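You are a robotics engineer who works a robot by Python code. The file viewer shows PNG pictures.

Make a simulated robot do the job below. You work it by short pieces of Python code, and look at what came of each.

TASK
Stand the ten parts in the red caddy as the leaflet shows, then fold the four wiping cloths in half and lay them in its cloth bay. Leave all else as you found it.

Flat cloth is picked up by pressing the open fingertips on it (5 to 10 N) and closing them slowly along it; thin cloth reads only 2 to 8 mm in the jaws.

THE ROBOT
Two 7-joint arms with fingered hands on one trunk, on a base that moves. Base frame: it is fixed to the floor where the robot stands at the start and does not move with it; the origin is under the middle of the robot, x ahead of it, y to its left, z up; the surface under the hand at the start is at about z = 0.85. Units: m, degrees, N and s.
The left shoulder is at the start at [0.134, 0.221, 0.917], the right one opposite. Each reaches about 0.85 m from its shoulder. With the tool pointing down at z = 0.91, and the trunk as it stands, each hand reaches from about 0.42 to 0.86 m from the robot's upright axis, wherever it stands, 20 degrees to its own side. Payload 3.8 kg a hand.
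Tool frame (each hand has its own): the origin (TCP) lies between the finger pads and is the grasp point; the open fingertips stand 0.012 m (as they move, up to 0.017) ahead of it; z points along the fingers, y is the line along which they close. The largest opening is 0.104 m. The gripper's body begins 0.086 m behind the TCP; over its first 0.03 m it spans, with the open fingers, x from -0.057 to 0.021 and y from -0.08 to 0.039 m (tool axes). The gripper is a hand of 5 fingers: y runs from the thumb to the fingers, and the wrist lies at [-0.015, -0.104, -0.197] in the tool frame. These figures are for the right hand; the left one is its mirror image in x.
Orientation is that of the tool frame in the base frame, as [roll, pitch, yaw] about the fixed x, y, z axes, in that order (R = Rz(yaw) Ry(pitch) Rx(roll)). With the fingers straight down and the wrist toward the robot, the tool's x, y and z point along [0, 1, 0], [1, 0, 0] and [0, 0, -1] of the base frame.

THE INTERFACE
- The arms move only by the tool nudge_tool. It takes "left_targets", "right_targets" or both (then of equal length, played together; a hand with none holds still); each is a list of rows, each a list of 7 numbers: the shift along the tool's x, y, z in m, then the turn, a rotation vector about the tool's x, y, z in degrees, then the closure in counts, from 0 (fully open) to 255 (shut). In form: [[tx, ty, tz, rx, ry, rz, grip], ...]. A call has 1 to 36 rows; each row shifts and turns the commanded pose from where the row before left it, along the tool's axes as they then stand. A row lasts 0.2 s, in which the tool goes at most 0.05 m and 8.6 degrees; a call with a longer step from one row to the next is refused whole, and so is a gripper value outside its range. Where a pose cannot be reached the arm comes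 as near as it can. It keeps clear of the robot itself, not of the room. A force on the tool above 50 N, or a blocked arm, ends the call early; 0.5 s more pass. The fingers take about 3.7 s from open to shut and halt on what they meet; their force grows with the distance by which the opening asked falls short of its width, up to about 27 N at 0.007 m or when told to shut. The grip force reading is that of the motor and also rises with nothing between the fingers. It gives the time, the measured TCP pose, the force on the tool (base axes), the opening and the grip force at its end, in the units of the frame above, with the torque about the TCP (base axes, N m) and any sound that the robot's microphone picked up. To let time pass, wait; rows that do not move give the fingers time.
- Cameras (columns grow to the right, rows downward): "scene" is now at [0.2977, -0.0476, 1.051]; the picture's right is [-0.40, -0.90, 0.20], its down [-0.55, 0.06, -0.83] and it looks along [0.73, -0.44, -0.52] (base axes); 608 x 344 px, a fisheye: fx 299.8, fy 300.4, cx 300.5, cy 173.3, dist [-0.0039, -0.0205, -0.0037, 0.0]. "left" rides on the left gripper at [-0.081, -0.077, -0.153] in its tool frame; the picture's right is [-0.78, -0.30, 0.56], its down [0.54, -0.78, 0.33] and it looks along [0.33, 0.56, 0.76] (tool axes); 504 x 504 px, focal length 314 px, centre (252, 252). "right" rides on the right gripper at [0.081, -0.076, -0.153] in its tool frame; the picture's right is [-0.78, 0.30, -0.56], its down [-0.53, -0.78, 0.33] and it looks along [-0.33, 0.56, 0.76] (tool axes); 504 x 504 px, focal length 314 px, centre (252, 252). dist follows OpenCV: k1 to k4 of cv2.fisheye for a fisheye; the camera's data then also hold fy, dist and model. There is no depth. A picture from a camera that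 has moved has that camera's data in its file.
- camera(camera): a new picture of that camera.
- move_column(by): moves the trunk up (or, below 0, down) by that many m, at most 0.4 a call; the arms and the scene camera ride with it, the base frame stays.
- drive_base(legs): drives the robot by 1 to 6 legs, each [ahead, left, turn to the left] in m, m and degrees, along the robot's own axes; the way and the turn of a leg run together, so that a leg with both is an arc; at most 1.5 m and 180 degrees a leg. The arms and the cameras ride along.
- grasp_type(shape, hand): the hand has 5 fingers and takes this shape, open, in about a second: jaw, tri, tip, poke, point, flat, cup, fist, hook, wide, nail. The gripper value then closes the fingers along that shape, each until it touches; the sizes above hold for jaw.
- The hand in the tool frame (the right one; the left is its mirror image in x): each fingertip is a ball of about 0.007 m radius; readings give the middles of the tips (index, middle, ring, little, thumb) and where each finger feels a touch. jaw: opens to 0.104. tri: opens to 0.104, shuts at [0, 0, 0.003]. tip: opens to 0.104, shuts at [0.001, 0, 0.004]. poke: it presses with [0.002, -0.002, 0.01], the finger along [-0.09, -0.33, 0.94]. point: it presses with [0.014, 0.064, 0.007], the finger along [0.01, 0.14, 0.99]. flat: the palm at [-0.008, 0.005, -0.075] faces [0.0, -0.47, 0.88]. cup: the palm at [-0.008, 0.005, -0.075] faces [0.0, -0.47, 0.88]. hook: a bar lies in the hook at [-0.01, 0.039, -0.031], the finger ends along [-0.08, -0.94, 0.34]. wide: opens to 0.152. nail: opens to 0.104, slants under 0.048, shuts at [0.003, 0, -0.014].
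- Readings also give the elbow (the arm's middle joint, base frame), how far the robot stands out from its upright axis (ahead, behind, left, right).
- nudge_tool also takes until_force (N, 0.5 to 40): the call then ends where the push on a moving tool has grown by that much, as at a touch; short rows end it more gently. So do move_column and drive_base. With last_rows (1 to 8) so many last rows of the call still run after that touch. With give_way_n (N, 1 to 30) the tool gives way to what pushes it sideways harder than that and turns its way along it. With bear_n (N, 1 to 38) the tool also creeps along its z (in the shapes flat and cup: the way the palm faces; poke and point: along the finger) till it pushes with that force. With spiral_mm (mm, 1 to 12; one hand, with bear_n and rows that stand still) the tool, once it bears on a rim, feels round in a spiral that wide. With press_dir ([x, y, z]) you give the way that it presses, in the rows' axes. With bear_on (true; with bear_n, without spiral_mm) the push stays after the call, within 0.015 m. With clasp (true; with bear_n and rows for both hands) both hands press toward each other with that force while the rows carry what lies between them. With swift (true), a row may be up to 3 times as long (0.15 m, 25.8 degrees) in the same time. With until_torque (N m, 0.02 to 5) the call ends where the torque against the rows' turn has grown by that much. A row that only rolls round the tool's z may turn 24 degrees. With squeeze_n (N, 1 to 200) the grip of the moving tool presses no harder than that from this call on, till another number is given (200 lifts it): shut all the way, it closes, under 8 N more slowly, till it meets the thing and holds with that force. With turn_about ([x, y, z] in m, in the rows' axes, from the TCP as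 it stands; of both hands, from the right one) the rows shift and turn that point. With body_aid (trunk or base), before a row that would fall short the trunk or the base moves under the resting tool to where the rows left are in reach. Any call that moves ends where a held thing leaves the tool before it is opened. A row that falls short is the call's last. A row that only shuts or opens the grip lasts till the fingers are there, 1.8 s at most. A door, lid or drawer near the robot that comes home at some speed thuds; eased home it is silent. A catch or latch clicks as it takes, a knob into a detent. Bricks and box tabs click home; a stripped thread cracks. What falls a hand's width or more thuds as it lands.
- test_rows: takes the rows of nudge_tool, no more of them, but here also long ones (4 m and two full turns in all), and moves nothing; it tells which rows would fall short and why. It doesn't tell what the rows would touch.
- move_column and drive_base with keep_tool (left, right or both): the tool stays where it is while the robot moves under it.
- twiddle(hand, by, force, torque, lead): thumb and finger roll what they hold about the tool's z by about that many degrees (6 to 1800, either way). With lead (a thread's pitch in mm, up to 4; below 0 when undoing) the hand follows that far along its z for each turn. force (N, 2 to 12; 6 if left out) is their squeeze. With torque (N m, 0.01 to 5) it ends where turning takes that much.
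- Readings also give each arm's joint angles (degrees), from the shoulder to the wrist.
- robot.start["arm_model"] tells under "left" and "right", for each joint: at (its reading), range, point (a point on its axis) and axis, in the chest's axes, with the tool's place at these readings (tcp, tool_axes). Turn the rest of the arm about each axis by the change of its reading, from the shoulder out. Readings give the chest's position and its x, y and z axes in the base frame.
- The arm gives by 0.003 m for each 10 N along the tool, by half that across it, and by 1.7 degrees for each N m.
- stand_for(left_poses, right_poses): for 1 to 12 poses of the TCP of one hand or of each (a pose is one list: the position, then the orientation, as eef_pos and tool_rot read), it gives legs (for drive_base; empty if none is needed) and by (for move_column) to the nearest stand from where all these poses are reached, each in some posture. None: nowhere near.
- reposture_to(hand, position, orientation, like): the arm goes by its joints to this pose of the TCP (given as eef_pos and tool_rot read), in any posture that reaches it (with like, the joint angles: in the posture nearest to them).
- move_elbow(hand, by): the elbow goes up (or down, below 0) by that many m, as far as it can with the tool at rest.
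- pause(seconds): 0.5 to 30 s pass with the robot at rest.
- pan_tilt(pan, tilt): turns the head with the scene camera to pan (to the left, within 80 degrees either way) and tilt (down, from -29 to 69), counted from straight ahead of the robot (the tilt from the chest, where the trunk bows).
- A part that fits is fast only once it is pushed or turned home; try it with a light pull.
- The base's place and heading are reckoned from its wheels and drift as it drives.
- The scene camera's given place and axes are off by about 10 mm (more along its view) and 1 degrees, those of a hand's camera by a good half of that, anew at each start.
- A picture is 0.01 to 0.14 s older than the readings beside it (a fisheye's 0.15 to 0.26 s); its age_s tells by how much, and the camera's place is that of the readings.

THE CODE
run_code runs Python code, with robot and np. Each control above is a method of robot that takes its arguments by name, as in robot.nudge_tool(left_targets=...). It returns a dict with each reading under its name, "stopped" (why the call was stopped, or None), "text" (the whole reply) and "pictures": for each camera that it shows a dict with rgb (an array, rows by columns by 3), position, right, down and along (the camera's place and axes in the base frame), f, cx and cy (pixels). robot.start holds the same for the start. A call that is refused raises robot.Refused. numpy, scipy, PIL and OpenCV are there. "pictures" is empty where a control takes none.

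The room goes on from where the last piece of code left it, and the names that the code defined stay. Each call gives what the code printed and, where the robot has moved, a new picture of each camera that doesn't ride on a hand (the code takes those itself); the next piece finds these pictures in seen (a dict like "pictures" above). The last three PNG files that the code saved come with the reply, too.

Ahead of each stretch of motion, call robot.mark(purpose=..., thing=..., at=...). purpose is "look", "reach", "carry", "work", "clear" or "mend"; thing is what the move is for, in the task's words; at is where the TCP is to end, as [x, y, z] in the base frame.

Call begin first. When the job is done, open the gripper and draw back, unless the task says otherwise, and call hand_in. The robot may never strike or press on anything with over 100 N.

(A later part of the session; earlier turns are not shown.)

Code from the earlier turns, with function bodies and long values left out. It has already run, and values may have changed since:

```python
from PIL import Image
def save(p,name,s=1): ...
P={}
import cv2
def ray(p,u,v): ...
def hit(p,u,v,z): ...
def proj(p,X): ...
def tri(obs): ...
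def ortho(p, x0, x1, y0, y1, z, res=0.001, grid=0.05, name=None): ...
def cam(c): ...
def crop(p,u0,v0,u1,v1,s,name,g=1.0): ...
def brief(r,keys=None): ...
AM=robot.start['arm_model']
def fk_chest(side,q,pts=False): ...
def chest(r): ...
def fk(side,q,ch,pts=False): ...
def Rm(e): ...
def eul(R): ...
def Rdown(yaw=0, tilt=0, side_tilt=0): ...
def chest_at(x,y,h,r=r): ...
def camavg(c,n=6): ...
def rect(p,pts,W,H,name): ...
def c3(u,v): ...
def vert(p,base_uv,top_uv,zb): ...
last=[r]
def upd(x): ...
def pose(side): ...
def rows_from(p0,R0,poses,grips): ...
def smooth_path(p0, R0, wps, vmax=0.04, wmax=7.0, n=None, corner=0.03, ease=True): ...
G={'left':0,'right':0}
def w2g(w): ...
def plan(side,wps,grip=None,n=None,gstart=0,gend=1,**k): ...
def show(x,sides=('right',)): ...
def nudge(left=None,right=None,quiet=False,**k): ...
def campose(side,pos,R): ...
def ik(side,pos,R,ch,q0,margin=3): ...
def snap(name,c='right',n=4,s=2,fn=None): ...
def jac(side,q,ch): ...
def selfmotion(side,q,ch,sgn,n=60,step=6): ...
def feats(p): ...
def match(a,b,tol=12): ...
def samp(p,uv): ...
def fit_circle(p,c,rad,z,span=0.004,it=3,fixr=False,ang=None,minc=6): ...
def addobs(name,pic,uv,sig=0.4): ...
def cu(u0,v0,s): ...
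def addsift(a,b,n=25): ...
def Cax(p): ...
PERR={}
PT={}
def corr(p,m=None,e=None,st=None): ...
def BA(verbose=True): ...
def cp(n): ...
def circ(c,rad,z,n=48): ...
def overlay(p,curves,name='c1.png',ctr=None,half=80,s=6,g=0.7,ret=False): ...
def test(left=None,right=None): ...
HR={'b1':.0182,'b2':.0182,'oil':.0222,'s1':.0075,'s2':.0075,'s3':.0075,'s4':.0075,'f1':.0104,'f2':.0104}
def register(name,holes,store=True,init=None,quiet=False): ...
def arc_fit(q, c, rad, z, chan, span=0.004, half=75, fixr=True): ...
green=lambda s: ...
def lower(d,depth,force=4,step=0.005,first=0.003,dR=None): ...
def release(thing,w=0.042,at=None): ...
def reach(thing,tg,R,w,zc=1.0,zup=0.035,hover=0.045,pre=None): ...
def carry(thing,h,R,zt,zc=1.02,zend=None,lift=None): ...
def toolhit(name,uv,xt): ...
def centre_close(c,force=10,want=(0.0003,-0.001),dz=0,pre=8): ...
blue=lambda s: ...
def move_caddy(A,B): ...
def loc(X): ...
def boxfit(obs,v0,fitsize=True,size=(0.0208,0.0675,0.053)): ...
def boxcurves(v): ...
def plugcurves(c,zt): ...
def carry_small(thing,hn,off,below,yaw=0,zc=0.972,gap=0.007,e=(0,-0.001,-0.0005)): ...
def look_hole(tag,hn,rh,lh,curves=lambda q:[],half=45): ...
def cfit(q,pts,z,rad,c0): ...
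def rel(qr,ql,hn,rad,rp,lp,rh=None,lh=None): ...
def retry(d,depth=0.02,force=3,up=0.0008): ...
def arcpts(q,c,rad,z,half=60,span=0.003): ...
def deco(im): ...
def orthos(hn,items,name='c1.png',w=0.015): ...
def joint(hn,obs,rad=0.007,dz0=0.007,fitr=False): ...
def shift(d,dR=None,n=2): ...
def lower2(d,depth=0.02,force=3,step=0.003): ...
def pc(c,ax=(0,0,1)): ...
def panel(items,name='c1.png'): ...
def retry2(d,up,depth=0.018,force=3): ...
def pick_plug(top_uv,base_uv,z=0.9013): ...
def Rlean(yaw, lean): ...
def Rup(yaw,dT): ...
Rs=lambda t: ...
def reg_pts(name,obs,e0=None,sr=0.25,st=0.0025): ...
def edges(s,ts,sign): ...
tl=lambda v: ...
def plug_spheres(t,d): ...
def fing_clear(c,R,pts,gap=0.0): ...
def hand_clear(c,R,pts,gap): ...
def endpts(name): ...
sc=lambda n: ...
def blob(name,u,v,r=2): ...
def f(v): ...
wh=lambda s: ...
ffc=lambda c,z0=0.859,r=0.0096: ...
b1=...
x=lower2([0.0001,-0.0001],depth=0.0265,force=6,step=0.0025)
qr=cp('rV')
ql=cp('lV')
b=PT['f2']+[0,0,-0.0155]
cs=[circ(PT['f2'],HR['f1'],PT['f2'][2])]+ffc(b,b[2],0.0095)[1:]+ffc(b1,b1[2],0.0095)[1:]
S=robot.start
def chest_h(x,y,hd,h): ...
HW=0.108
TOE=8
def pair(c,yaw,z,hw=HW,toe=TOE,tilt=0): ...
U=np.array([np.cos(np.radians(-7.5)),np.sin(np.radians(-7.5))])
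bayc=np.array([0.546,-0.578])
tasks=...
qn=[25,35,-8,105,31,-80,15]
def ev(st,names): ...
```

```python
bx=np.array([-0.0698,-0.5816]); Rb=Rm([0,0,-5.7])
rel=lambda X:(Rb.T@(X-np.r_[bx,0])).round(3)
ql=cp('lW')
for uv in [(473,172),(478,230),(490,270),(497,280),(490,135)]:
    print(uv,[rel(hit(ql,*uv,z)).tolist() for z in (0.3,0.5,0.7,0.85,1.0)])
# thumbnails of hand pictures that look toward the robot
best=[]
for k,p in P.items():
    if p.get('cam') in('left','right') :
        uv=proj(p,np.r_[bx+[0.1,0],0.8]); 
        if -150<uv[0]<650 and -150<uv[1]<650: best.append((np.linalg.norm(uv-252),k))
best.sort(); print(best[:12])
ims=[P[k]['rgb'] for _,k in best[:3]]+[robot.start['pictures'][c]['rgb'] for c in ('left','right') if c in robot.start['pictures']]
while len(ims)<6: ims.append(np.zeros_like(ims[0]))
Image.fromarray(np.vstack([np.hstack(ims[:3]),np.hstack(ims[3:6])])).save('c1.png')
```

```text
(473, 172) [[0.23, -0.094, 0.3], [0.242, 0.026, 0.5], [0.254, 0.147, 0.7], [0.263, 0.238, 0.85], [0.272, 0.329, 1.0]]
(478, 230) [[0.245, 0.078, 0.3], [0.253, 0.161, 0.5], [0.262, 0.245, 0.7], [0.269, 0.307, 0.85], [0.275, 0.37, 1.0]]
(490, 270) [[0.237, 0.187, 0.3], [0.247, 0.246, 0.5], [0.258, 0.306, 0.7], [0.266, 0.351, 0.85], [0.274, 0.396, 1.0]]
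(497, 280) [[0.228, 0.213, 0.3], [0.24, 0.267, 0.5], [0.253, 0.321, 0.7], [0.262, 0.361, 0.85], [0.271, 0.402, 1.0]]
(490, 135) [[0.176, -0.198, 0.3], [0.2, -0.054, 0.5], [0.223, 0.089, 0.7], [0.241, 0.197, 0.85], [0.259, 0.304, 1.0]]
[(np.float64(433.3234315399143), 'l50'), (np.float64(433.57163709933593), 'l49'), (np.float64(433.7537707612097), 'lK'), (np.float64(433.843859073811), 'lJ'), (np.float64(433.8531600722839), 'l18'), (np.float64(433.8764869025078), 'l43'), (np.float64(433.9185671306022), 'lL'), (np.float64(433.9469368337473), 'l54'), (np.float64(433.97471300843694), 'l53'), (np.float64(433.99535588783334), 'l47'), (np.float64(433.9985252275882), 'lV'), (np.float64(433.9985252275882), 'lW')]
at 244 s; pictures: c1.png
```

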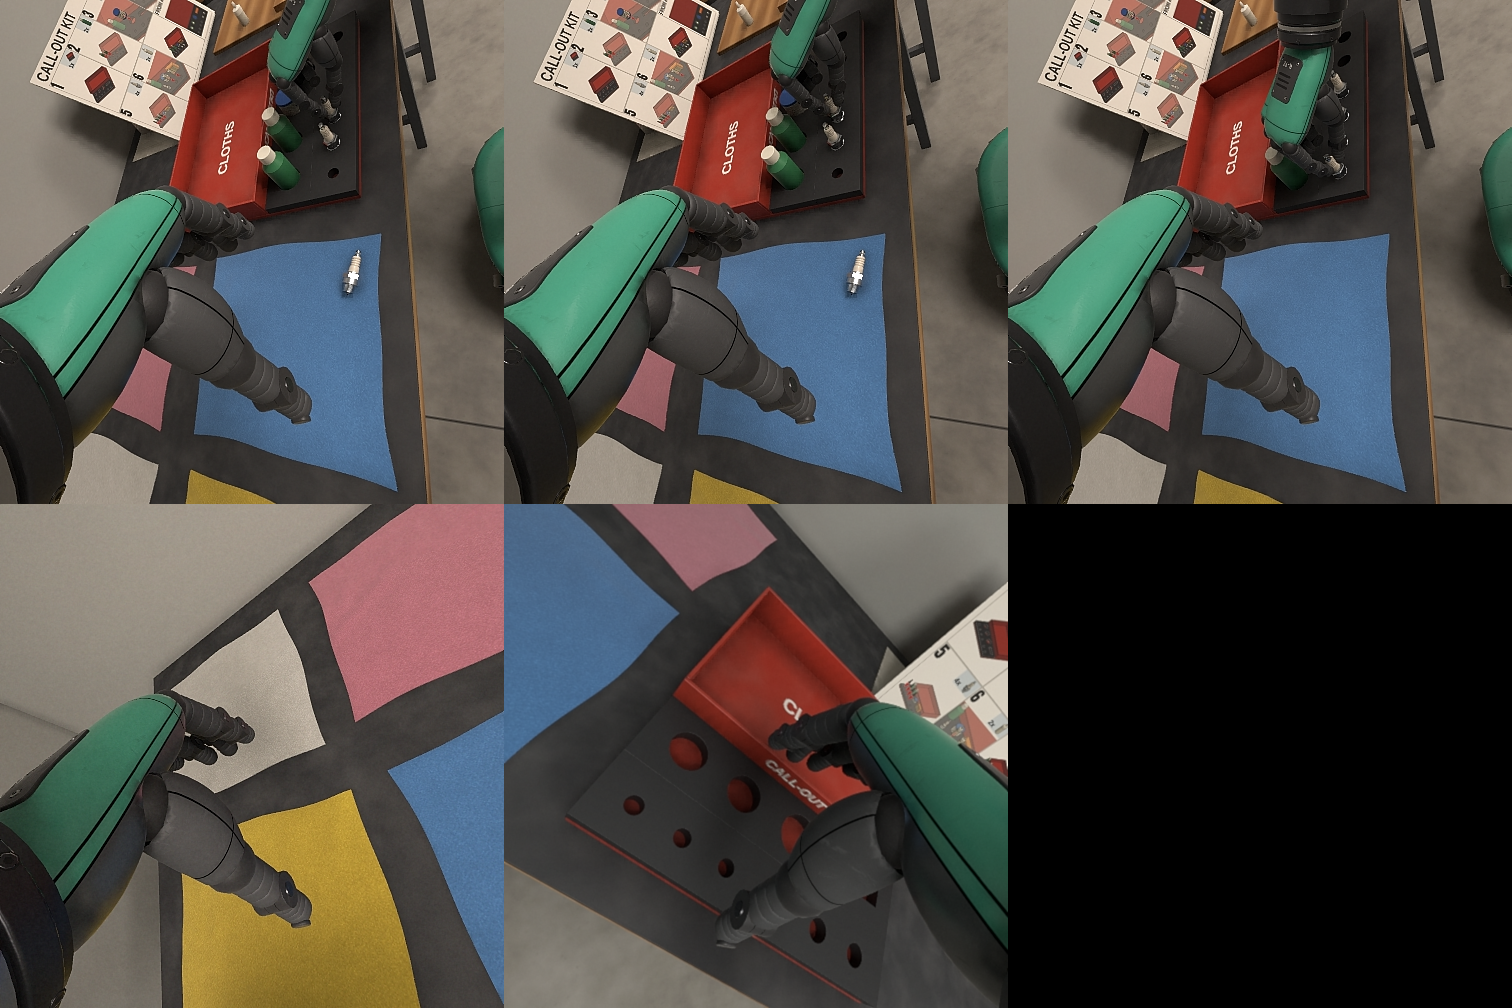

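```python
tasks['blueup']=pair((0.49,-0.216),-7,1.03,tilt=20); tasks['pinkup']=pair((0.72,-0.255),-10,1.03,tilt=20); tasks['bayup']=pair(bayc-U*0.04,-7.5,1.04,tilt=20)
tasks['baymid']=pair(bayc-U*0.07,-7.5,0.97,tilt=15); tasks['yelup']=pair((0.53,0.075),-8,1.03,tilt=20); tasks['whup']=pair((0.74,0.05),-7,1.03,tilt=20)
for st in [(0.02,-0.30,-7.5,0.15),(0.02,-0.30,-7.5,0.11),(-0.03,-0.35,-7.5,0.15),(-0.03,-0.35,-7.5,0.25),(0.02,-0.34,-2,0.13)]:
    print(st); ev(st,['blue','blueup','pink','pinkup','bayup','baymid','baydn'])
for st in [(0.06,0.0,-7.5,0.15),(0.05,-0.05,-3,0.13),(0.0,-0.1,-7.5,0.15)]:
    print(st); ev(st,['yel','yelup','wh','whup'])
```

```text
(0.02, -0.3, -7.5, 0.15)
   blue  l [12, 38, 7, 141, 38, -96, 19] FAIL 0.003 0.8 r [39, 3, -47, 125, -2, -112, 39]
   blueup  l [38, 40, 11, 141, 50, -104, 22] FAIL 0.010 3.1 r [43, -20, -40, 129, -28, -112, 14]
   pink  l [75, 16, -18, 50, 29, -72, -7] r [86, -16, -29, 27, 9, -64, 24]
   pinkup  l [65, 27, -12, 93, 34, -81, 5] r [73, -5, -33, 83, 2, -86, 30]
   bayup  l [66, -11, -45, 109, -6, -109, 38] r [38, 43, 15, 128, 50, -94, 12]
   baymid  l [55, -9, -49, 114, -9, -109, 40] r [23, 38, 20, 134, 48, -93, 9]
   baydn  l [63, -12, -39, 78, 3, -92, 34] r [46, 36, -7, 99, 40, -88, 5]
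(0.02, -0.3, -7.5, 0.11)
   blue  l [25, 40, 8, 141, 47, -107, 23] FAIL 0.011 3.3 r [76, 19, -64, 128, 34, -112, 72]
   blueup  l [53, 43, 10, 141, 56, -111, 27] FAIL 0.006 2.1 r [104, 19, -62, 128, 43, -112, 77]
   pink  l [78, 18, -18, 59, 30, -79, -5] r [87, -13, -29, 41, 9, -75, 25]
   pinkup  l [74, 27, -12, 94, 35, -87, 6] r [82, -5, -32, 84, 4, -92, 29]
   bayup  l [69, -20, -39, 109, -14, -112, 28] FAIL 0.003 1.3 r [51, 46, 13, 128, 55, -100, 15]
   baymid  l [55, -20, -44, 115, -20, -112, 27] FAIL 0.003 1.2 r [34, 42, 21, 135, 53, -100, 13]
   baydn  l [70, -13, -38, 82, 4, -100, 34] r [53, 38, -6, 103, 43, -95, 7]
(-0.03, -0.35, -7.5, 0.15)
   blue  l [15, 39, 12, 130, 43, -92, 11] r [45, -5, -48, 109, -4, -106, 40]
   blueup  l [33, 41, 18, 134, 50, -95, 13] r [63, -9, -46, 114, -7, -110, 38]
   pink  l [94, 12, -14, 11, 30, -55, -24] FAIL 0.008 2.1 r [95, -20, -59, 11, 36, -48, 31] FAIL 0.031 7.7
   pinkup  l [72, 27, -11, 77, 37, -75, -5] r [83, -14, -33, 60, 0, -76, 32]
   bayup  l [66, -3, -38, 110, 0, -104, 34] r [49, 38, -1, 124, 41, -93, 17]
   baymid  l [56, -1, -41, 115, -2, -104, 35] r [35, 39, 2, 130, 40, -91, 17]
   baydn  l [66, -6, -34, 75, 8, -89, 28] r [55, 28, -15, 90, 33, -88, 7]
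(-0.03, -0.35, -7.5, 0.25)
   blue  l [3, 38, 0, 115, 35, -71, 8] r [30, -3, -48, 95, -7, -85, 40]
   blueup  l [8, 35, 14, 128, 39, -75, 6] r [40, -3, -49, 109, -13, -91, 40]
   pink  l [74, 11, -13, 11, 31, -37, -26] FAIL 0.044 9.4 r [73, -19, -36, 11, 6, -33, 33] FAIL 0.073 13.2
   pinkup  l [57, 24, -13, 65, 37, -58, -11] r [69, -15, -35, 45, -5, -57, 36]
   bayup  l [43, 1, -40, 104, -6, -85, 35] r [25, 35, -4, 118, 32, -74, 13]
   baymid  l [35, 3, -43, 106, -8, -84, 36] r [15, 35, -3, 120, 31, -71, 13]
   baydn  l [55, -9, -34, 54, 5, -67, 27] r [44, 23, -18, 73, 29, -69, 1]
(0.02, -0.34, -2, 0.13)
   blue  l [19, 39, 7, 139, 44, -98, 16] r [27, -17, -41, 126, -29, -112, 20]
   blueup  l [43, 41, 11, 140, 53, -102, 20] r [46, -20, -42, 130, -33, -112, 17] FAIL 0.009 4.3
   pink  l [82, 12, -18, 43, 30, -72, -12] r [82, -10, -30, 44, 7, -75, 29]
   pinkup  l [73, 23, -14, 88, 36, -82, 1] r [77, -3, -32, 86, 0, -92, 32]
   bayup  l [70, -12, -44, 111, -1, -111, 36] r [40, 43, 20, 135, 51, -103, 18]
   baymid  l [59, -9, -49, 117, -5, -111, 37] r [26, 37, 26, 141, 48, -103, 13] FAIL 0.003 0.9
   baydn  l [66, -13, -39, 81, 6, -95, 31] r [42, 41, -2, 109, 41, -94, 12]
(0.06, 0.0, -7.5, 0.15)
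   yel  l [13, 38, 5, 141, 38, -96, 20] FAIL 0.004 1.0 r [35, 2, -45, 127, -7, -112, 36]
   yelup  l [39, 40, 9, 141, 49, -103, 23] FAIL 0.009 2.9 r [87, 20, -61, 130, 30, -112, 71]
   wh  l [71, 18, -18, 57, 28, -74, -2] r [87, -16, -28, 26, 11, -63, 20]
   whup  l [62, 28, -12, 101, 32, -84, 11] r [72, -3, -33, 88, 4, -87, 28]
(0.05, -0.05, -3, 0.13)
   yel  l [19, 40, 8, 138, 45, -97, 15] r [28, -17, -42, 124, -28, -112, 22]
   yelup  l [42, 41, 12, 138, 54, -100, 18] r [48, -20, -42, 128, -32, -112, 19] FAIL 0.008 3.9
   wh  l [80, 15, -18, 47, 30, -73, -9] r [89, -15, -29, 29, 9, -68, 25]
   whup  l [69, 27, -12, 94, 36, -84, 5] r [77, -5, -33, 86, 1, -91, 31]
(0.0, -0.1, -7.5, 0.15)
   yel  l [13, 39, 18, 126, 47, -91, 3] r [47, -12, -51, 101, -7, -105, 43]
   yelup  l [32, 41, 24, 128, 54, -94, 5] r [65, -15, -49, 106, -10, -109, 41]
   wh  l [94, 17, -13, 11, 30, -55, -26] FAIL 0.009 2.4 r [98, -20, -89, 15, 63, -42, 38] FAIL 0.048 11.2
   whup  l [68, 33, -7, 80, 40, -76, -5] r [86, -20, -34, 53, -1, -73, 34]
at 244 s; pictures: none, as the robot has not moved
```

```python
def basepose(): return np.array(last[0]['robot x, y, heading'])
def leg_to(st):
    b=basepose(); d=Rm([0,0,-(b[2]+st[2])/2])@np.r_[np.array(st[:2])-b[:2],0]; return [float(d[0]),float(d[1]),float(st[2]-b[2])]
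def before_drive(pr,st):
    b=basepose(); Rr=Rm([0,0,b[2]-st[2]]); return {s:(Rr@(p-np.r_[st[:2],0])+np.r_[b[:2],0],Rr@R) for s,(p,R) in pr.items()}
def plan2(wl,wr,gl=None,gr=None,n=None,**k):
    if n is None: n=max(len(plan('left',wl,**k)),len(plan('right',wr,**k)))
    return plan('left',wl,grip=gl,n=n,**k),plan('right',wr,grip=gr,n=n,**k)
stA=(-0.03,-0.35,-7.5)
release('fuel filter',w=0.034)
pre=before_drive(pair((0.463,-0.216),-7,1.01),stA); print(pre['left'][0],pre['right'][0],leg_to(stA))
p0,R0=pose('right')
L,Rr=plan2([pre['left']],[(p0+[0,0,0.045],R0),(p0+[0.02,0.02,0.095],R0),pre['right']],gl=w2g(0.104),gr=w2g(0.05),corner=0.02,gstart=0.4); print(len(L))
if test(L,Rr):
    robot.mark(purpose='reach',thing='blue wiping cloth',at=tasks['blue']['right'][0].tolist())
    x=nudge(L,Rr)
    x=upd(robot.grasp_type(shape='tri',hand='left')); G['left']=0
    x=upd(robot.drive_base(legs=[leg_to(stA)])); show(x,('left','right')); print(basepose())
    snap('s1c','scene',n=6,s=2); snap('l1c','left',n=4,s=0); snap('r1c',n=4,s=0)
    Image.fromarray(np.hstack([P['l1c']['rgb'],P['r1c']['rgb']])).resize((1512,756)).save('c1.png')
```

```text
[ 0.4285 -0.3246  1.01  ] [ 0.409  -0.5397  1.01  ] [0.012916792016747869, 0.23463963110266792, -1.7999999999999998]
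12
TEST: every row is in reach
t 249.6 stopped: None
left [0.4284, -0.3243, 1.0095] [180.0, -0.2, 77.0] F [0.0, 0.1, -0.4] T [-0.02, -0.03, 0.0] w 0.1036 gf 0.1 q [20.1, 66.7, -7.4, 122.6, 58.5, -76.4, 26.7]
right [0.4078, -0.5394, 1.0065] [179.9, 0.2, 92.9] F [0.1, -0.1, 0.2] T [0.02, 0.02, 0.0] w 0.0473 gf 0.1 q [67.2, 9.0, -65.6, 102.0, 29.7, -98.8, 63.1]
  left joints allow a turn about the tool's z of : [190.0, -140.0]
  right joints allow a turn about the tool's z of : [100.0, -160.0]
t 252.6 stopped: None
left [0.4762, -0.118, 1.0104] [-180.0, -0.3, 75.2] F [-0.2, 0.0, -0.2] T [-0.01, -0.04, 0.0] w 0.1022 gf 0.2 q [20.1, 66.6, -7.4, 122.6, 58.5, -76.5, 26.6]
right [0.4491, -0.3328, 1.0074] [179.8, 0.1, 91.2] F [0.2, -0.1, -0.1] T [0.01, 0.01, -0.01] w 0.0473 gf 0.1 q [67.2, 9.1, -65.5, 102.0, 29.8, -98.7, 62.9]
[-0.0263 -0.3576 -7.7   ]
at 253 s; pictures: scene, scene.png, c1.png
```

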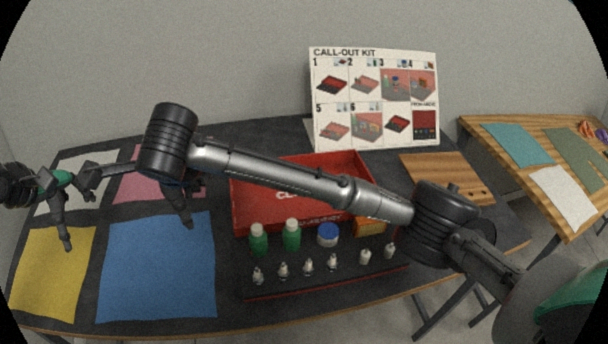

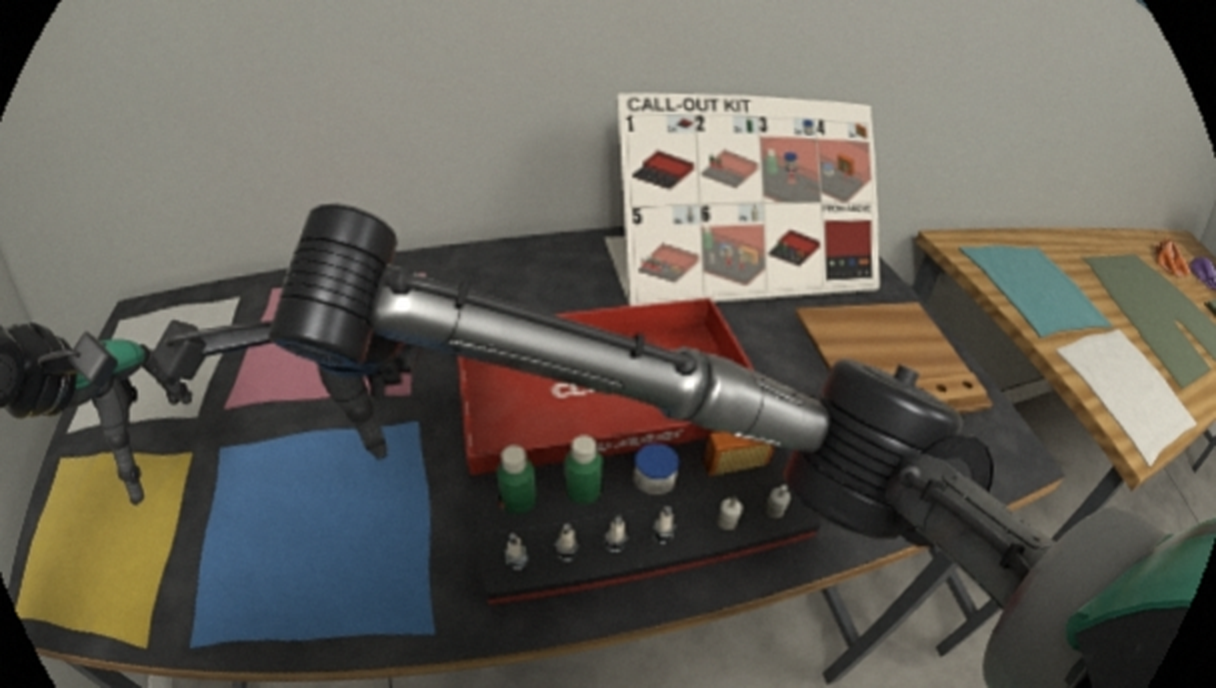

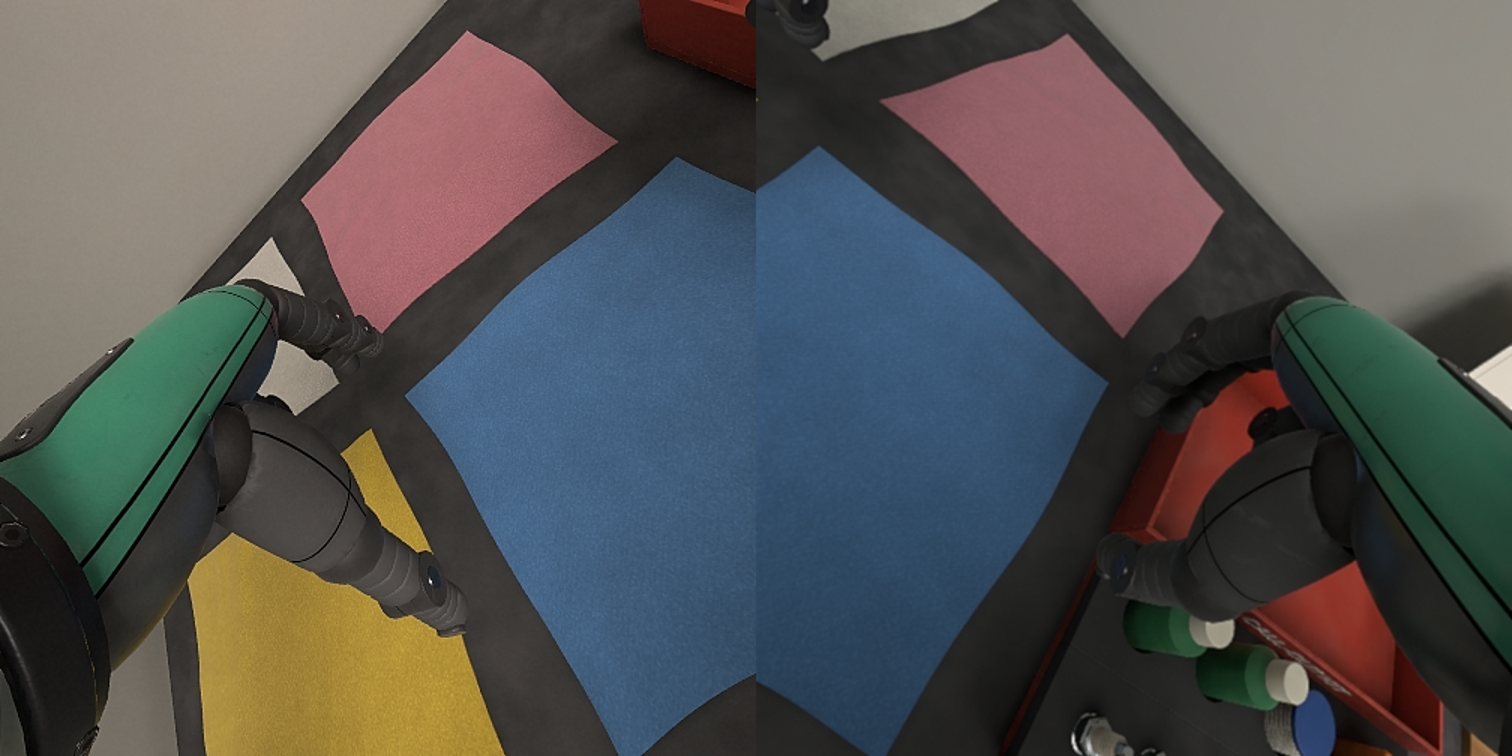

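```python
ims=[ortho(cp(n),0.28,0.68,-0.45,-0.02,0.852,res=0.0008) for n in ('l1c','r1c','s1c')]
Image.fromarray(np.hstack(ims)).save('c1.png')
def corners_cloth(q,c0,yaw,col,z=0.852,half=0.19,res=0.001,thr=None):
    im=ortho(q,c0[0]-half,c0[0]+half,c0[1]-half,c0[1]+half,z,res=res,grid=0).astype(float)
    n=im/np.maximum(im.sum(2,keepdims=True),30)
    m={'blue':n[...,2]-n[...,0]>0.13,'yel':(n[...,0]-n[...,2]>0.15)&(n[...,1]-n[...,2]>0.1),'pink':(n[...,0]-n[...,1]>0.07)&(n[...,2]>0.25),'wh':im.min(2)>(thr or 95)}[col].astype(np.uint8)
    m=cv2.morphologyEx(m,cv2.MORPH_OPEN,np.ones((3,3)))
    k,lab,st,_=cv2.connectedComponentsWithStats(m); cy=m.shape[0]//2; ids=lab[cy-60:cy+60,cy-60:cy+60].ravel(); ids=ids[ids>0]; m=lab==np.bincount(ids).argmax()
    r_,c_=np.nonzero(m); X=np.c_[c0[0]+half-r_*res,c0[1]+half-c_*res]
    u=np.array([np.cos(np.radians(yaw)),np.sin(np.radians(yaw))]); v=np.array([-u[1],u[0]])
    return {k:X[np.argmax(X@d)].round(4) for k,d in (('BL',u+v),('BR',u-v),('FL',-u+v),('FR',-u-v))},X
for n in ('l1c','r1c','s1c'): print(n,corners_cloth(cp(n),(0.463,-0.216),-7,'blue')[0])
print('pink',corners_cloth(cp('r1c'),(0.785,-0.255),-10,'pink')[0],corners_cloth(cp('l1c'),(0.785,-0.255),-10,'pink')[0])
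print('old lW',corners_cloth(cp('lW'),(0.463,-0.216),-7,'blue')[0]); print('old rA',corners_cloth(cp('rA'),(0.463,-0.216),-7,'blue')[0])
```

```text
l1c {'BL': array([ 0.608, -0.103]), 'BR': array([ 0.582, -0.359]), 'FL': array([ 0.354, -0.072]), 'FR': array([ 0.35 , -0.151])}
r1c {'BL': array([ 0.608, -0.103]), 'BR': array([ 0.578, -0.359]), 'FL': array([ 0.335, -0.257]), 'FR': array([ 0.321, -0.329])}
s1c {'BL': array([ 0.612, -0.108]), 'BR': array([ 0.583, -0.359]), 'FL': array([ 0.351, -0.075]), 'FR': array([ 0.32 , -0.331])}
pink {'BL': array([ 0.935, -0.155]), 'BR': array([ 0.882, -0.409]), 'FL': array([ 0.674, -0.102]), 'FR': array([ 0.625, -0.356])} {'BL': array([ 0.943, -0.155]), 'BR': array([ 0.895, -0.412]), 'FL': array([ 0.677, -0.121]), 'FR': array([ 0.63 , -0.358])}
old lW {'BL': array([ 0.607, -0.103]), 'BR': array([ 0.577, -0.356]), 'FL': array([ 0.351, -0.069]), 'FR': array([ 0.322, -0.325])}
old rA {'BL': array([ 0.606, -0.1  ]), 'BR': array([ 0.579, -0.355]), 'FL': array([ 0.352, -0.099]), 'FR': array([ 0.323, -0.311])}
at 253 s; pictures: c1.png
```

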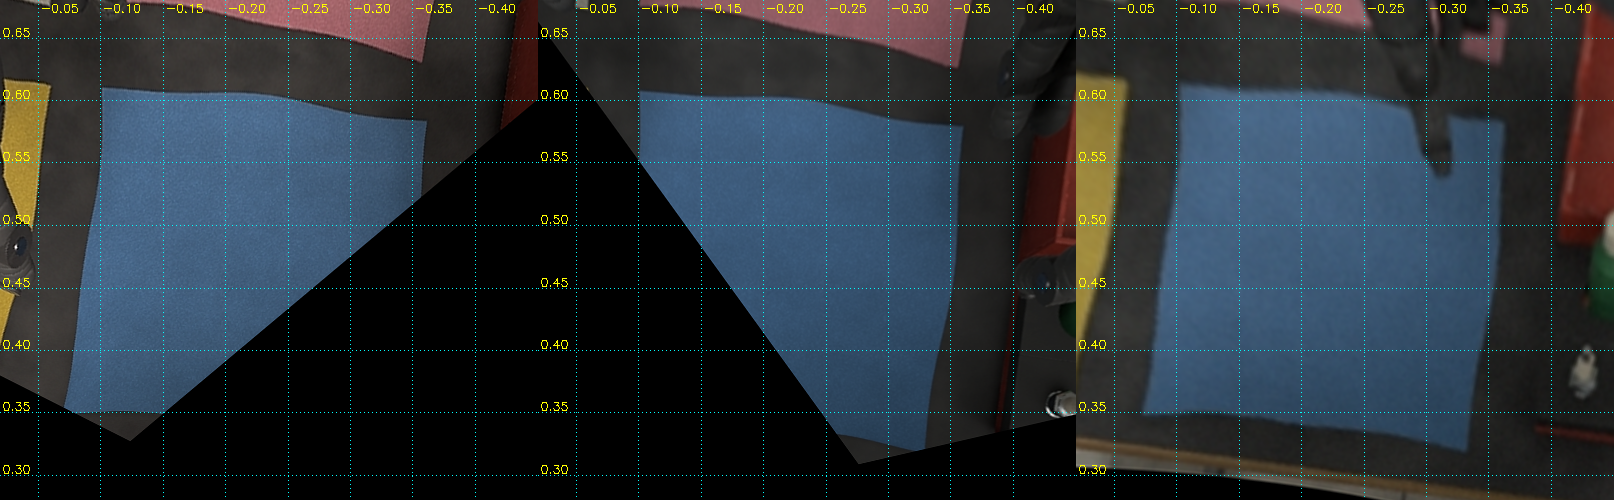

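```python
cB=(0.465,-0.217); yB=-6.8; W0=0.045
pr=pair(cB,yB,0.870)
L,Rr=plan2([(pr['left'][0]+[0,0,0.04],pr['left'][1]),pr['left']],[(pr['right'][0]+[0,0,0.04],pr['right'][1]),pr['right']],gl=w2g(W0),gr=w2g(W0),n=11,corner=0.02,gend=0.95)
if test(L,Rr):
    robot.mark(purpose='reach',thing='blue wiping cloth',at=(pr['right'][0]-[0,0,0.007]).tolist())
    x=nudge(L,Rr)
    g=w2g(W0); st=[[0,0,0,0,0,0,g]]*3
    x=nudge(st,st,bear_n=6); print(x['left_fingertips'],x['right_fingertips'])
    def both(tag,s=1.5):
        snap('l'+tag,'left',n=3,s=0); snap('r'+tag,n=3,s=0)
        Image.fromarray(np.hstack([P['l'+tag]['rgb'],P['r'+tag]['rgb']])).resize((int(1008*s),int(504*s)),Image.LANCZOS).save('c1.png')
    both('2c')
```

```text
TEST: every row is in reach
t 255.8 stopped: None
left [0.4773, -0.1083, 0.8692] [-180.0, -0.2, 75.2] F [0.1, 0.1, 0.0] T [-0.03, 0.02, -0.02] w 0.0448 gf 0.0 q [5.5, 61.0, -12.6, 115.5, 44.3, -58.7, 24.8]
right [0.4527, -0.323, 0.8705] [179.8, 0.3, 91.2] F [0.2, 0.1, 0.3] T [-0.02, 0.04, -0.02] w 0.0442 gf 0.1 q [56.9, 10.3, -75.2, 94.2, 19.0, -83.4, 66.9]
  left joints allow a turn about the tool's z of : [190.0, -80.0]
  right joints allow a turn about the tool's z of : [90.0, -140.0]
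t 256.9 stopped: None
left [0.4782, -0.1084, 0.8644] [179.7, -0.2, 75.2] F [-0.3, 0.4, 4.3] T [-0.03, -0.06, -0.01] w 0.0451 gf 0.1 q [5.4, 60.5, -13.0, 114.9, 43.6, -58.0, 24.7]
right [0.4523, -0.3228, 0.8633] [179.8, 0.2, 91.2] F [-0.1, 0.1, 0.4] T [-0.02, 0.0, -0.02] w 0.0442 gf 0.0 q [56.3, 10.2, -75.6, 93.5, 18.4, -82.5, 67.1]
  left_mean force : [0.16, 0.25, 1.59]
  right_mean force : [0.09, 0.06, 0.11]
  left joints allow a turn about the tool's z of : [190.0, -80.0]
  right joints allow a turn about the tool's z of : [90.0, -140.0]
[[-0.0074, 0.0289, 0.0035], [0.0087, 0.0289, 0.0041], [0.0253, -0.0073, -0.055], [0.0371, -0.0077, -0.0625], [-0.0001, -0.0307, 0.0034]] [[0.008, 0.0302, 0.0043], [-0.0082, 0.03, 0.0031], [-0.0251, -0.0071, -0.0552], [-0.0371, -0.0084, -0.0621], [0.0002, -0.0312, 0.0028]]
at 257 s; pictures: scene, c1.png
```

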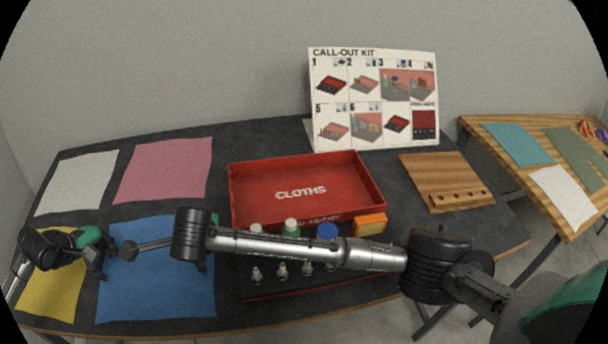

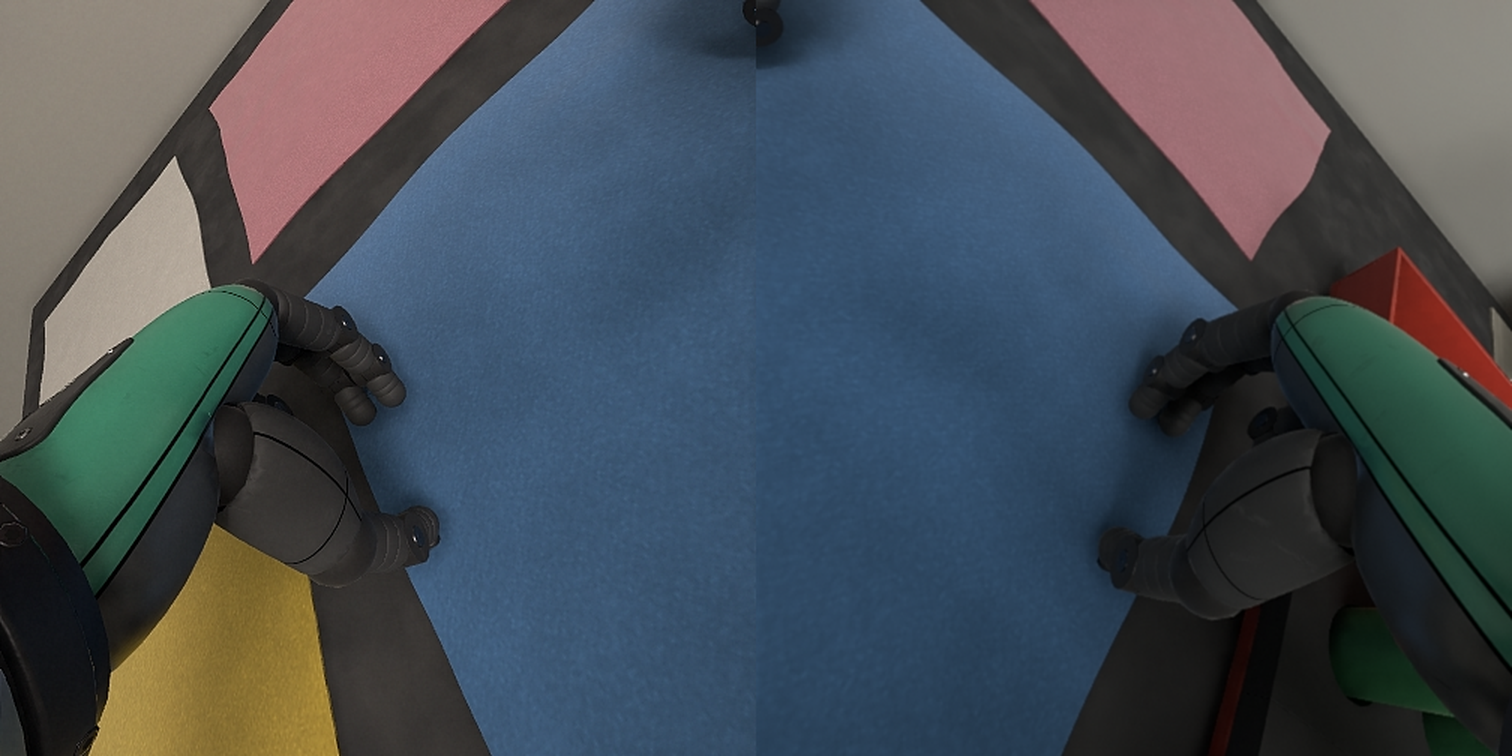

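```python
g=w2g(W0); rows=[[0,0,0,0,0,0,g]]*5+[[0,0,0,0,0,0,float(v)] for v in np.linspace(g,255,13)[1:]]+[[0,0,0,0,0,0,255]]*2
x=nudge(rows,rows,bear_n=7,squeeze_n=20); print(x['left_fingertips'],x['right_fingertips']); both('3c')
```

```text
t 259.1 stopped: stopped in row 7 (left hand): the held thing left the tool; the commanded pose is now the measured one
left [0.4786, -0.1092, 0.8644] [179.5, 0.3, 75.3] F [-0.4, -0.1, 1.9] T [0.01, 0.02, 0.0] w 0.0364 gf 0.0 q [5.2, 60.4, -12.8, 114.8, 43.9, -57.6, 24.7]
right [0.4536, -0.3217, 0.8618] [179.8, -0.2, 91.3] F [-0.4, -0.2, 2.4] T [0.03, 0.01, 0.0] w 0.0367 gf 0.1 q [56.1, 10.2, -75.4, 93.1, 18.4, -81.8, 67.0]
  left_mean force : [0.6, 1.21, 6.08]
  right_mean force : [0.33, -0.26, 5.41]
  left joints allow a turn about the tool's z of : [190.0, -80.0]
  right joints allow a turn about the tool's z of : [80.0, -130.0]
  stopped in row 7 (left hand) : the held thing left the tool; the commanded pose is now the measured one
[[-0.0082, 0.0269, 0.0039], [0.0095, 0.0253, 0.0036], [0.0253, -0.0073, -0.055], [0.0359, -0.0078, -0.0623], [0.0, -0.0262, 0.003]] [[0.0084, 0.0278, 0.0037], [-0.0092, 0.0247, 0.0039], [-0.0251, -0.0071, -0.0552], [-0.0356, -0.009, -0.0616], [0.0001, -0.0244, 0.0017]]
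at 259 s; pictures: scene, c1.png
```

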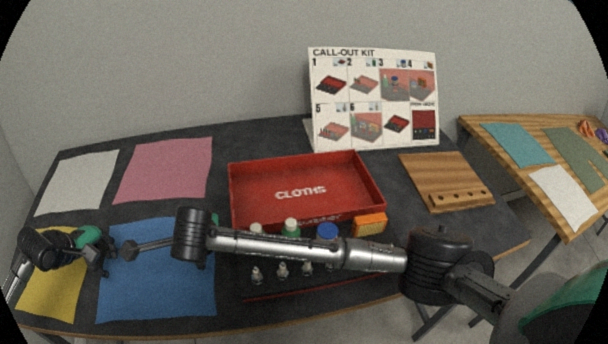

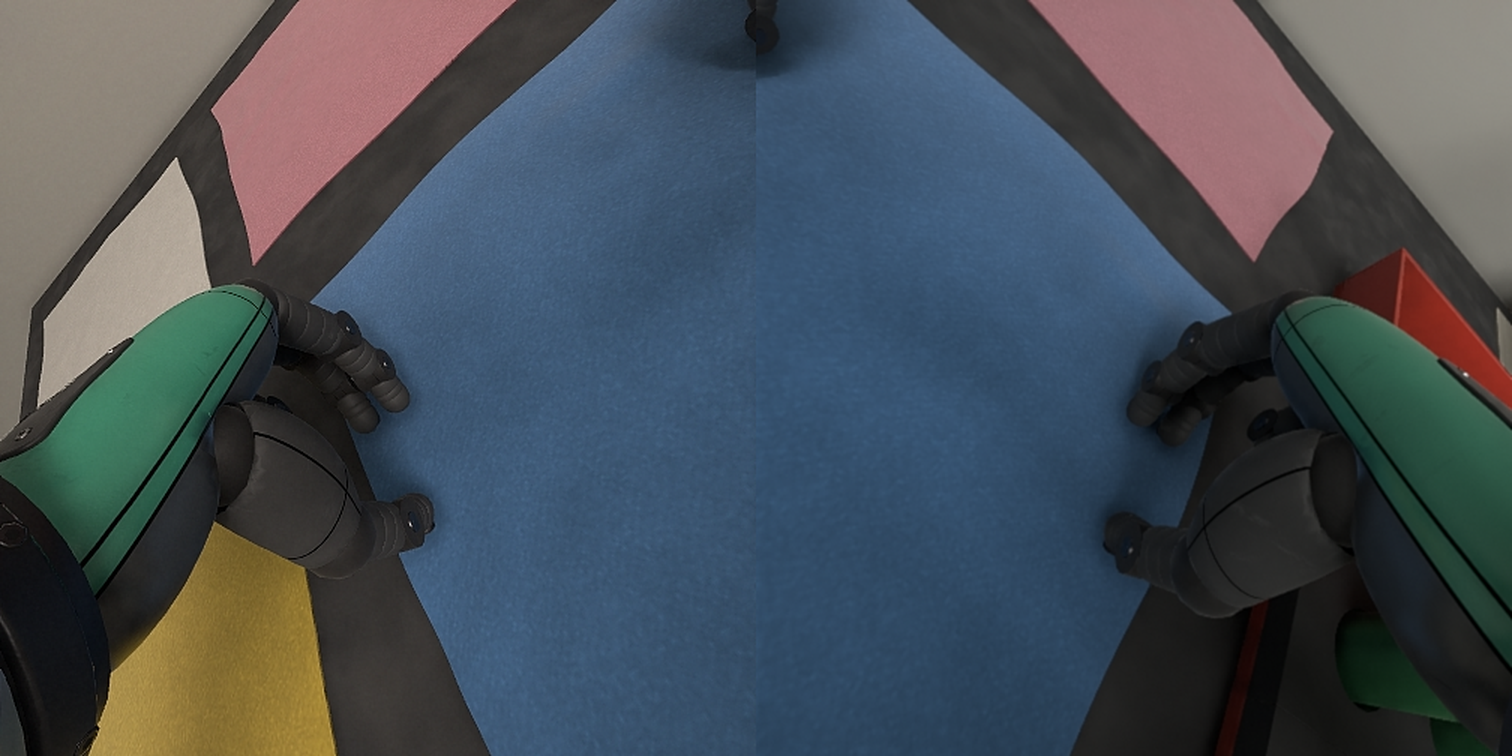

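```python
g=w2g(0.0365); rows=[[0,0,0,0,0,0,g]]*3+[[0,0,0,0,0,0,float(v)] for v in np.linspace(g,255,11)[1:]]+[[0,0,0,0,0,0,255]]*2
x=nudge(rows,rows,bear_n=8); print(x['left_fingertips'],x['right_fingertips']); both('4c')
```

```text
t 260.5 stopped: stopped in row 1 (left hand): the held thing left the tool; the commanded pose is now the measured one
left [0.4817, -0.1096, 0.8646] [178.8, 0.4, 75.3] F [1.0, -0.4, 2.2] T [-0.03, 0.02, -0.01] w 0.0372 gf 0.1 q [5.1, 60.2, -12.7, 114.6, 43.6, -56.8, 24.6]
right [0.4546, -0.3207, 0.8622] [179.9, -0.1, 91.3] F [0.3, -0.5, 1.0] T [0.02, 0.0, 0.0] w 0.0375 gf 0.1 q [56.2, 9.8, -75.3, 92.7, 18.5, -82.0, 66.8]
  left joints allow a turn about the tool's z of : [190.0, -150.0]
  right joints allow a turn about the tool's z of : [80.0, -140.0]
  stopped in row 1 (left hand) : the held thing left the tool; the commanded pose is now the measured one
[[-0.0073, 0.026, 0.0044], [0.0095, 0.0253, 0.0036], [0.0235, -0.0079, -0.0551], [0.0359, -0.0078, -0.0623], [-0.0003, -0.0249, 0.0036]] [[0.009, 0.0244, 0.0037], [-0.0092, 0.0247, 0.0039], [-0.0251, -0.0071, -0.0552], [-0.0356, -0.009, -0.0616], [-0.0014, -0.0269, 0.0027]]
at 261 s; pictures: scene, c1.png
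```

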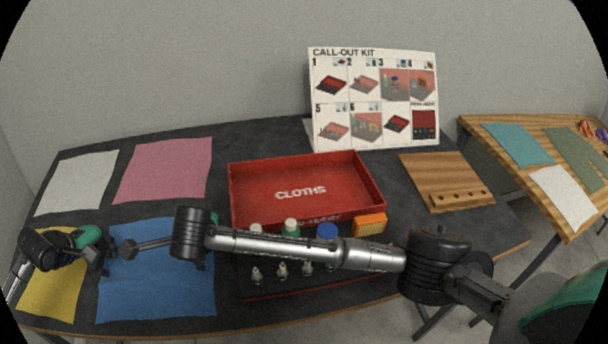

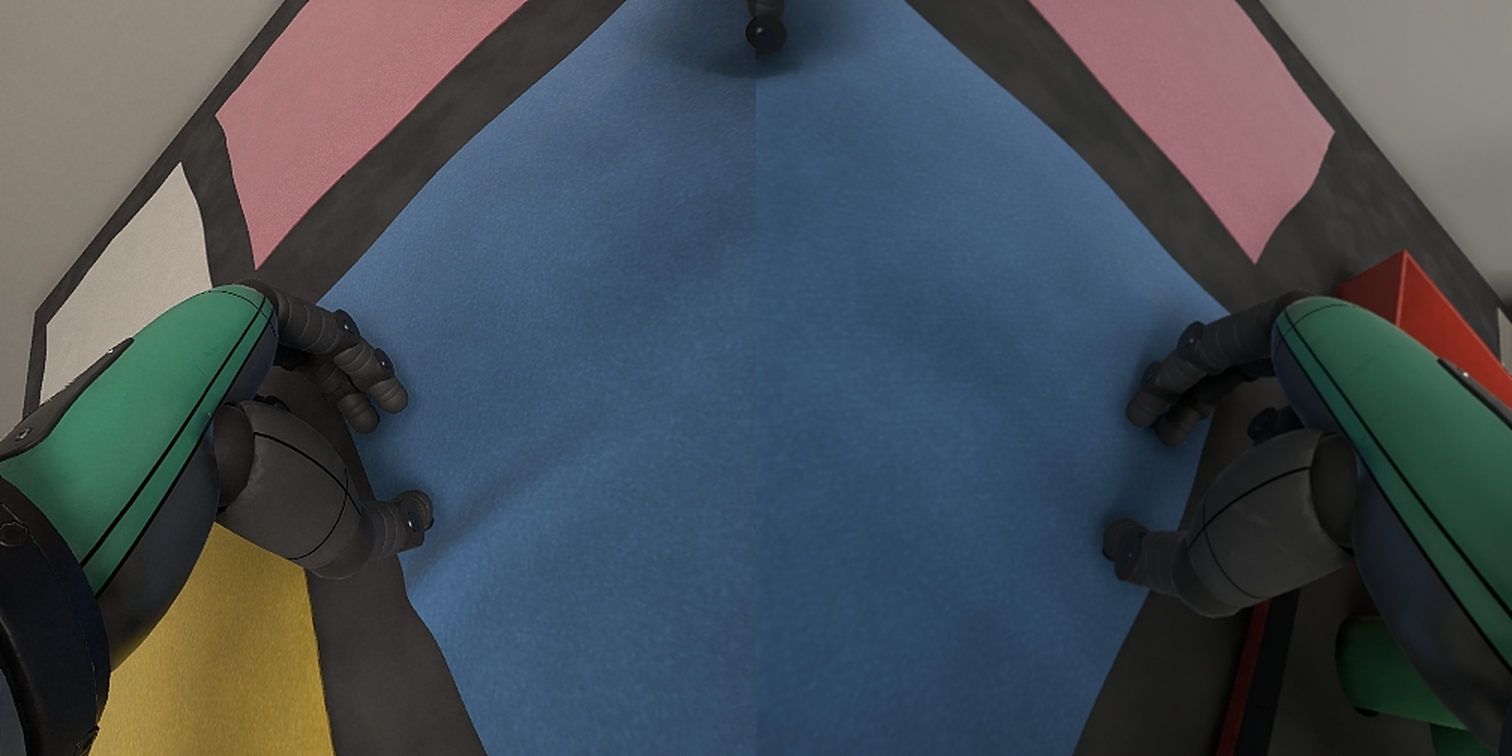

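```python
TG={'left':(np.r_[0.4795,-0.1088,0.8652-0.003],pr['left'][1]),'right':(np.r_[0.4535,-0.3220,0.8625-0.003],pr['right'][1])}
def close_on(TG,step=9,maxit=1):
    for it in range(maxit):
        rw={}
        w=min(last[0]['left_gripper_width'],last[0]['right_gripper_width']); g=w2g(w); n=int(np.ceil((255-g)/step))
        gs=[g+1]*2+list(np.linspace(g,255,n+1)[1:])+[255]*2
        for s in ('left','right'):
            p0,R0=pose(s); rw[s]=rows_from(p0,R0,[TG[s]]*len(gs),gs)
        x=nudge(rw['left'],rw['right'])
        if not x['stopped']: break
    return x
x=close_on(TG); print(x['left_fingertips'],x['right_fingertips']); both('5c')
```

```text
t 263.0 stopped: stopped in row 3 (right hand): the held thing left the tool; the commanded pose is now the measured one
left [0.4791, -0.1094, 0.865] [-180.0, 0.2, 75.3] F [-0.4, 0.7, 2.0] T [-0.05, 0.01, 0.0] w 0.0328 gf 0.1 q [6.0, 60.3, -13.2, 114.6, 44.2, -58.5, 24.5]
right [0.4551, -0.3231, 0.8625] [179.9, -0.1, 91.2] F [1.3, 0.1, 1.8] T [0.04, 0.0, -0.01] w 0.0367 gf 0.1 q [56.1, 10.2, -75.1, 93.0, 18.5, -81.9, 66.6]
  left_mean force : [2.2, -0.58, 5.45]
  right_mean force : [0.08, 0.67, 4.9]
  left joints allow a turn about the tool's z of : [190.0, -80.0]
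  right joints allow a turn about the tool's z of : [80.0, -140.0]
  stopped in row 3 (right hand) : the held thing left the tool; the commanded pose is now the measured one
[[-0.0083, 0.0234, 0.0037], [0.0087, 0.0233, 0.0044], [0.0235, -0.0079, -0.0551], [0.0359, -0.0078, -0.0623], [-0.0003, -0.0249, 0.0036]] [[0.0093, 0.0256, 0.0036], [-0.0092, 0.0247, 0.0039], [-0.0249, -0.0065, -0.0563], [-0.0361, -0.0077, -0.0615], [0.0002, -0.0292, 0.0035]]
at 263 s; pictures: scene, c1.png
```

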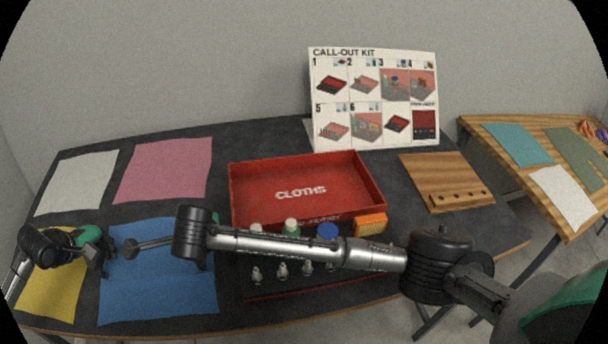

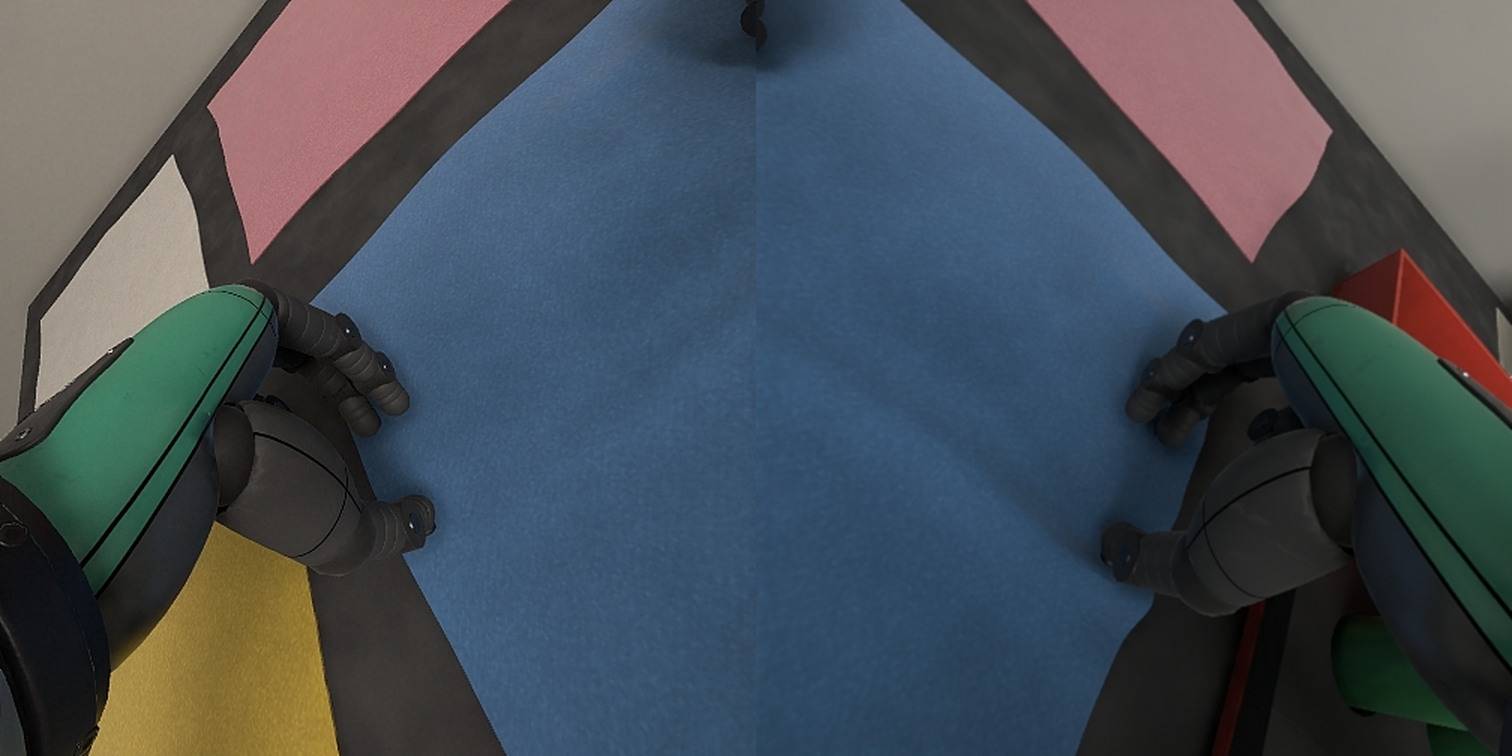

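```python
a=[np.hstack([P['l'+t]['rgb'][230:450,190:340],P['r'+t]['rgb'][230:450,200:350]]) for t in ('2c','5c')]
im=np.hstack(a); im=(255*(im/255)**0.6).astype(np.uint8)
Image.fromarray(im).resize((1680,616),Image.BICUBIC).save('c1.png')
ims=[ortho(cp(n),0.30,0.66,-0.40,-0.04,0.853,res=0.0008) for n in ('l2c','l5c','r2c','r5c')]
im=np.vstack([np.hstack(ims[:2]),np.hstack(ims[2:])]); Image.fromarray((255*(im/255)**0.7).astype(np.uint8)).save('c2.png'); print(last[0]['text'])
```

```text
clock: 263.0
left_eef_pos: [0.4791, -0.1094, 0.865]
left_tool_rot: [-180.0, 0.2, 75.3]
left_ft_force: [-0.4, 0.7, 2.0]
left_mean force: [2.2, -0.58, 5.45]
left_torque: [-0.05, 0.01, 0.0]
left_gripper_width: 0.0328
left_gripper_force: 0.1
left_shape: tri
left_fingertips: [[-0.0083, 0.0234, 0.0037], [0.0087, 0.0233, 0.0044], [0.0235, -0.0079, -0.0551], [0.0359, -0.0078, -0.0623], [-0.0003, -0.0249, 0.0036]]
left_joint angles: [6.0, 60.3, -13.2, 114.6, 44.2, -58.5, 24.5]
left_elbow: [0.1, 0.102, 1.0619]
right_eef_pos: [0.4551, -0.3231, 0.8625]
right_tool_rot: [179.9, -0.1, 91.2]
right_ft_force: [1.3, 0.1, 1.8]
right_mean force: [0.08, 0.67, 4.9]
right_torque: [0.04, 0.0, -0.01]
right_gripper_width: 0.0367
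right_gripper_force: 0.1
right_shape: tri
right_fingertips: [[0.0093, 0.0256, 0.0036], [-0.0092, 0.0247, 0.0039], [-0.0249, -0.0065, -0.0563], [-0.0361, -0.0077, -0.0615], [0.0002, -0.0292, 0.0035]]
right_joint angles: [56.1, 10.2, -75.1, 93.0, 18.5, -81.9, 66.6]
right_elbow: [0.204, -0.635, 1.036]
left joints allow a turn about the tool's z of: [190.0, -80.0]
right joints allow a turn about the tool's z of: [80.0, -140.0]
trunk travel left (down, up): [-0.286, 0.17]
robot x, y, heading: [-0.0262, -0.3571, -7.7]
stands out: [0.54, 0.33, 0.55, 0.32]
chest position: [-0.035, -0.3556, 1.2144]
chest axes: [[0.9881, -0.1329, -0.0778], [0.1333, 0.9911, -0.0001], [0.0771, -0.0103, 0.997]]
head pan, tilt: [-12.1, 36.0]
stopped in row 3 (right hand): the held thing left the tool; the commanded pose is now the measured one
at 263 s; pictures: c1.png, c2.png
```

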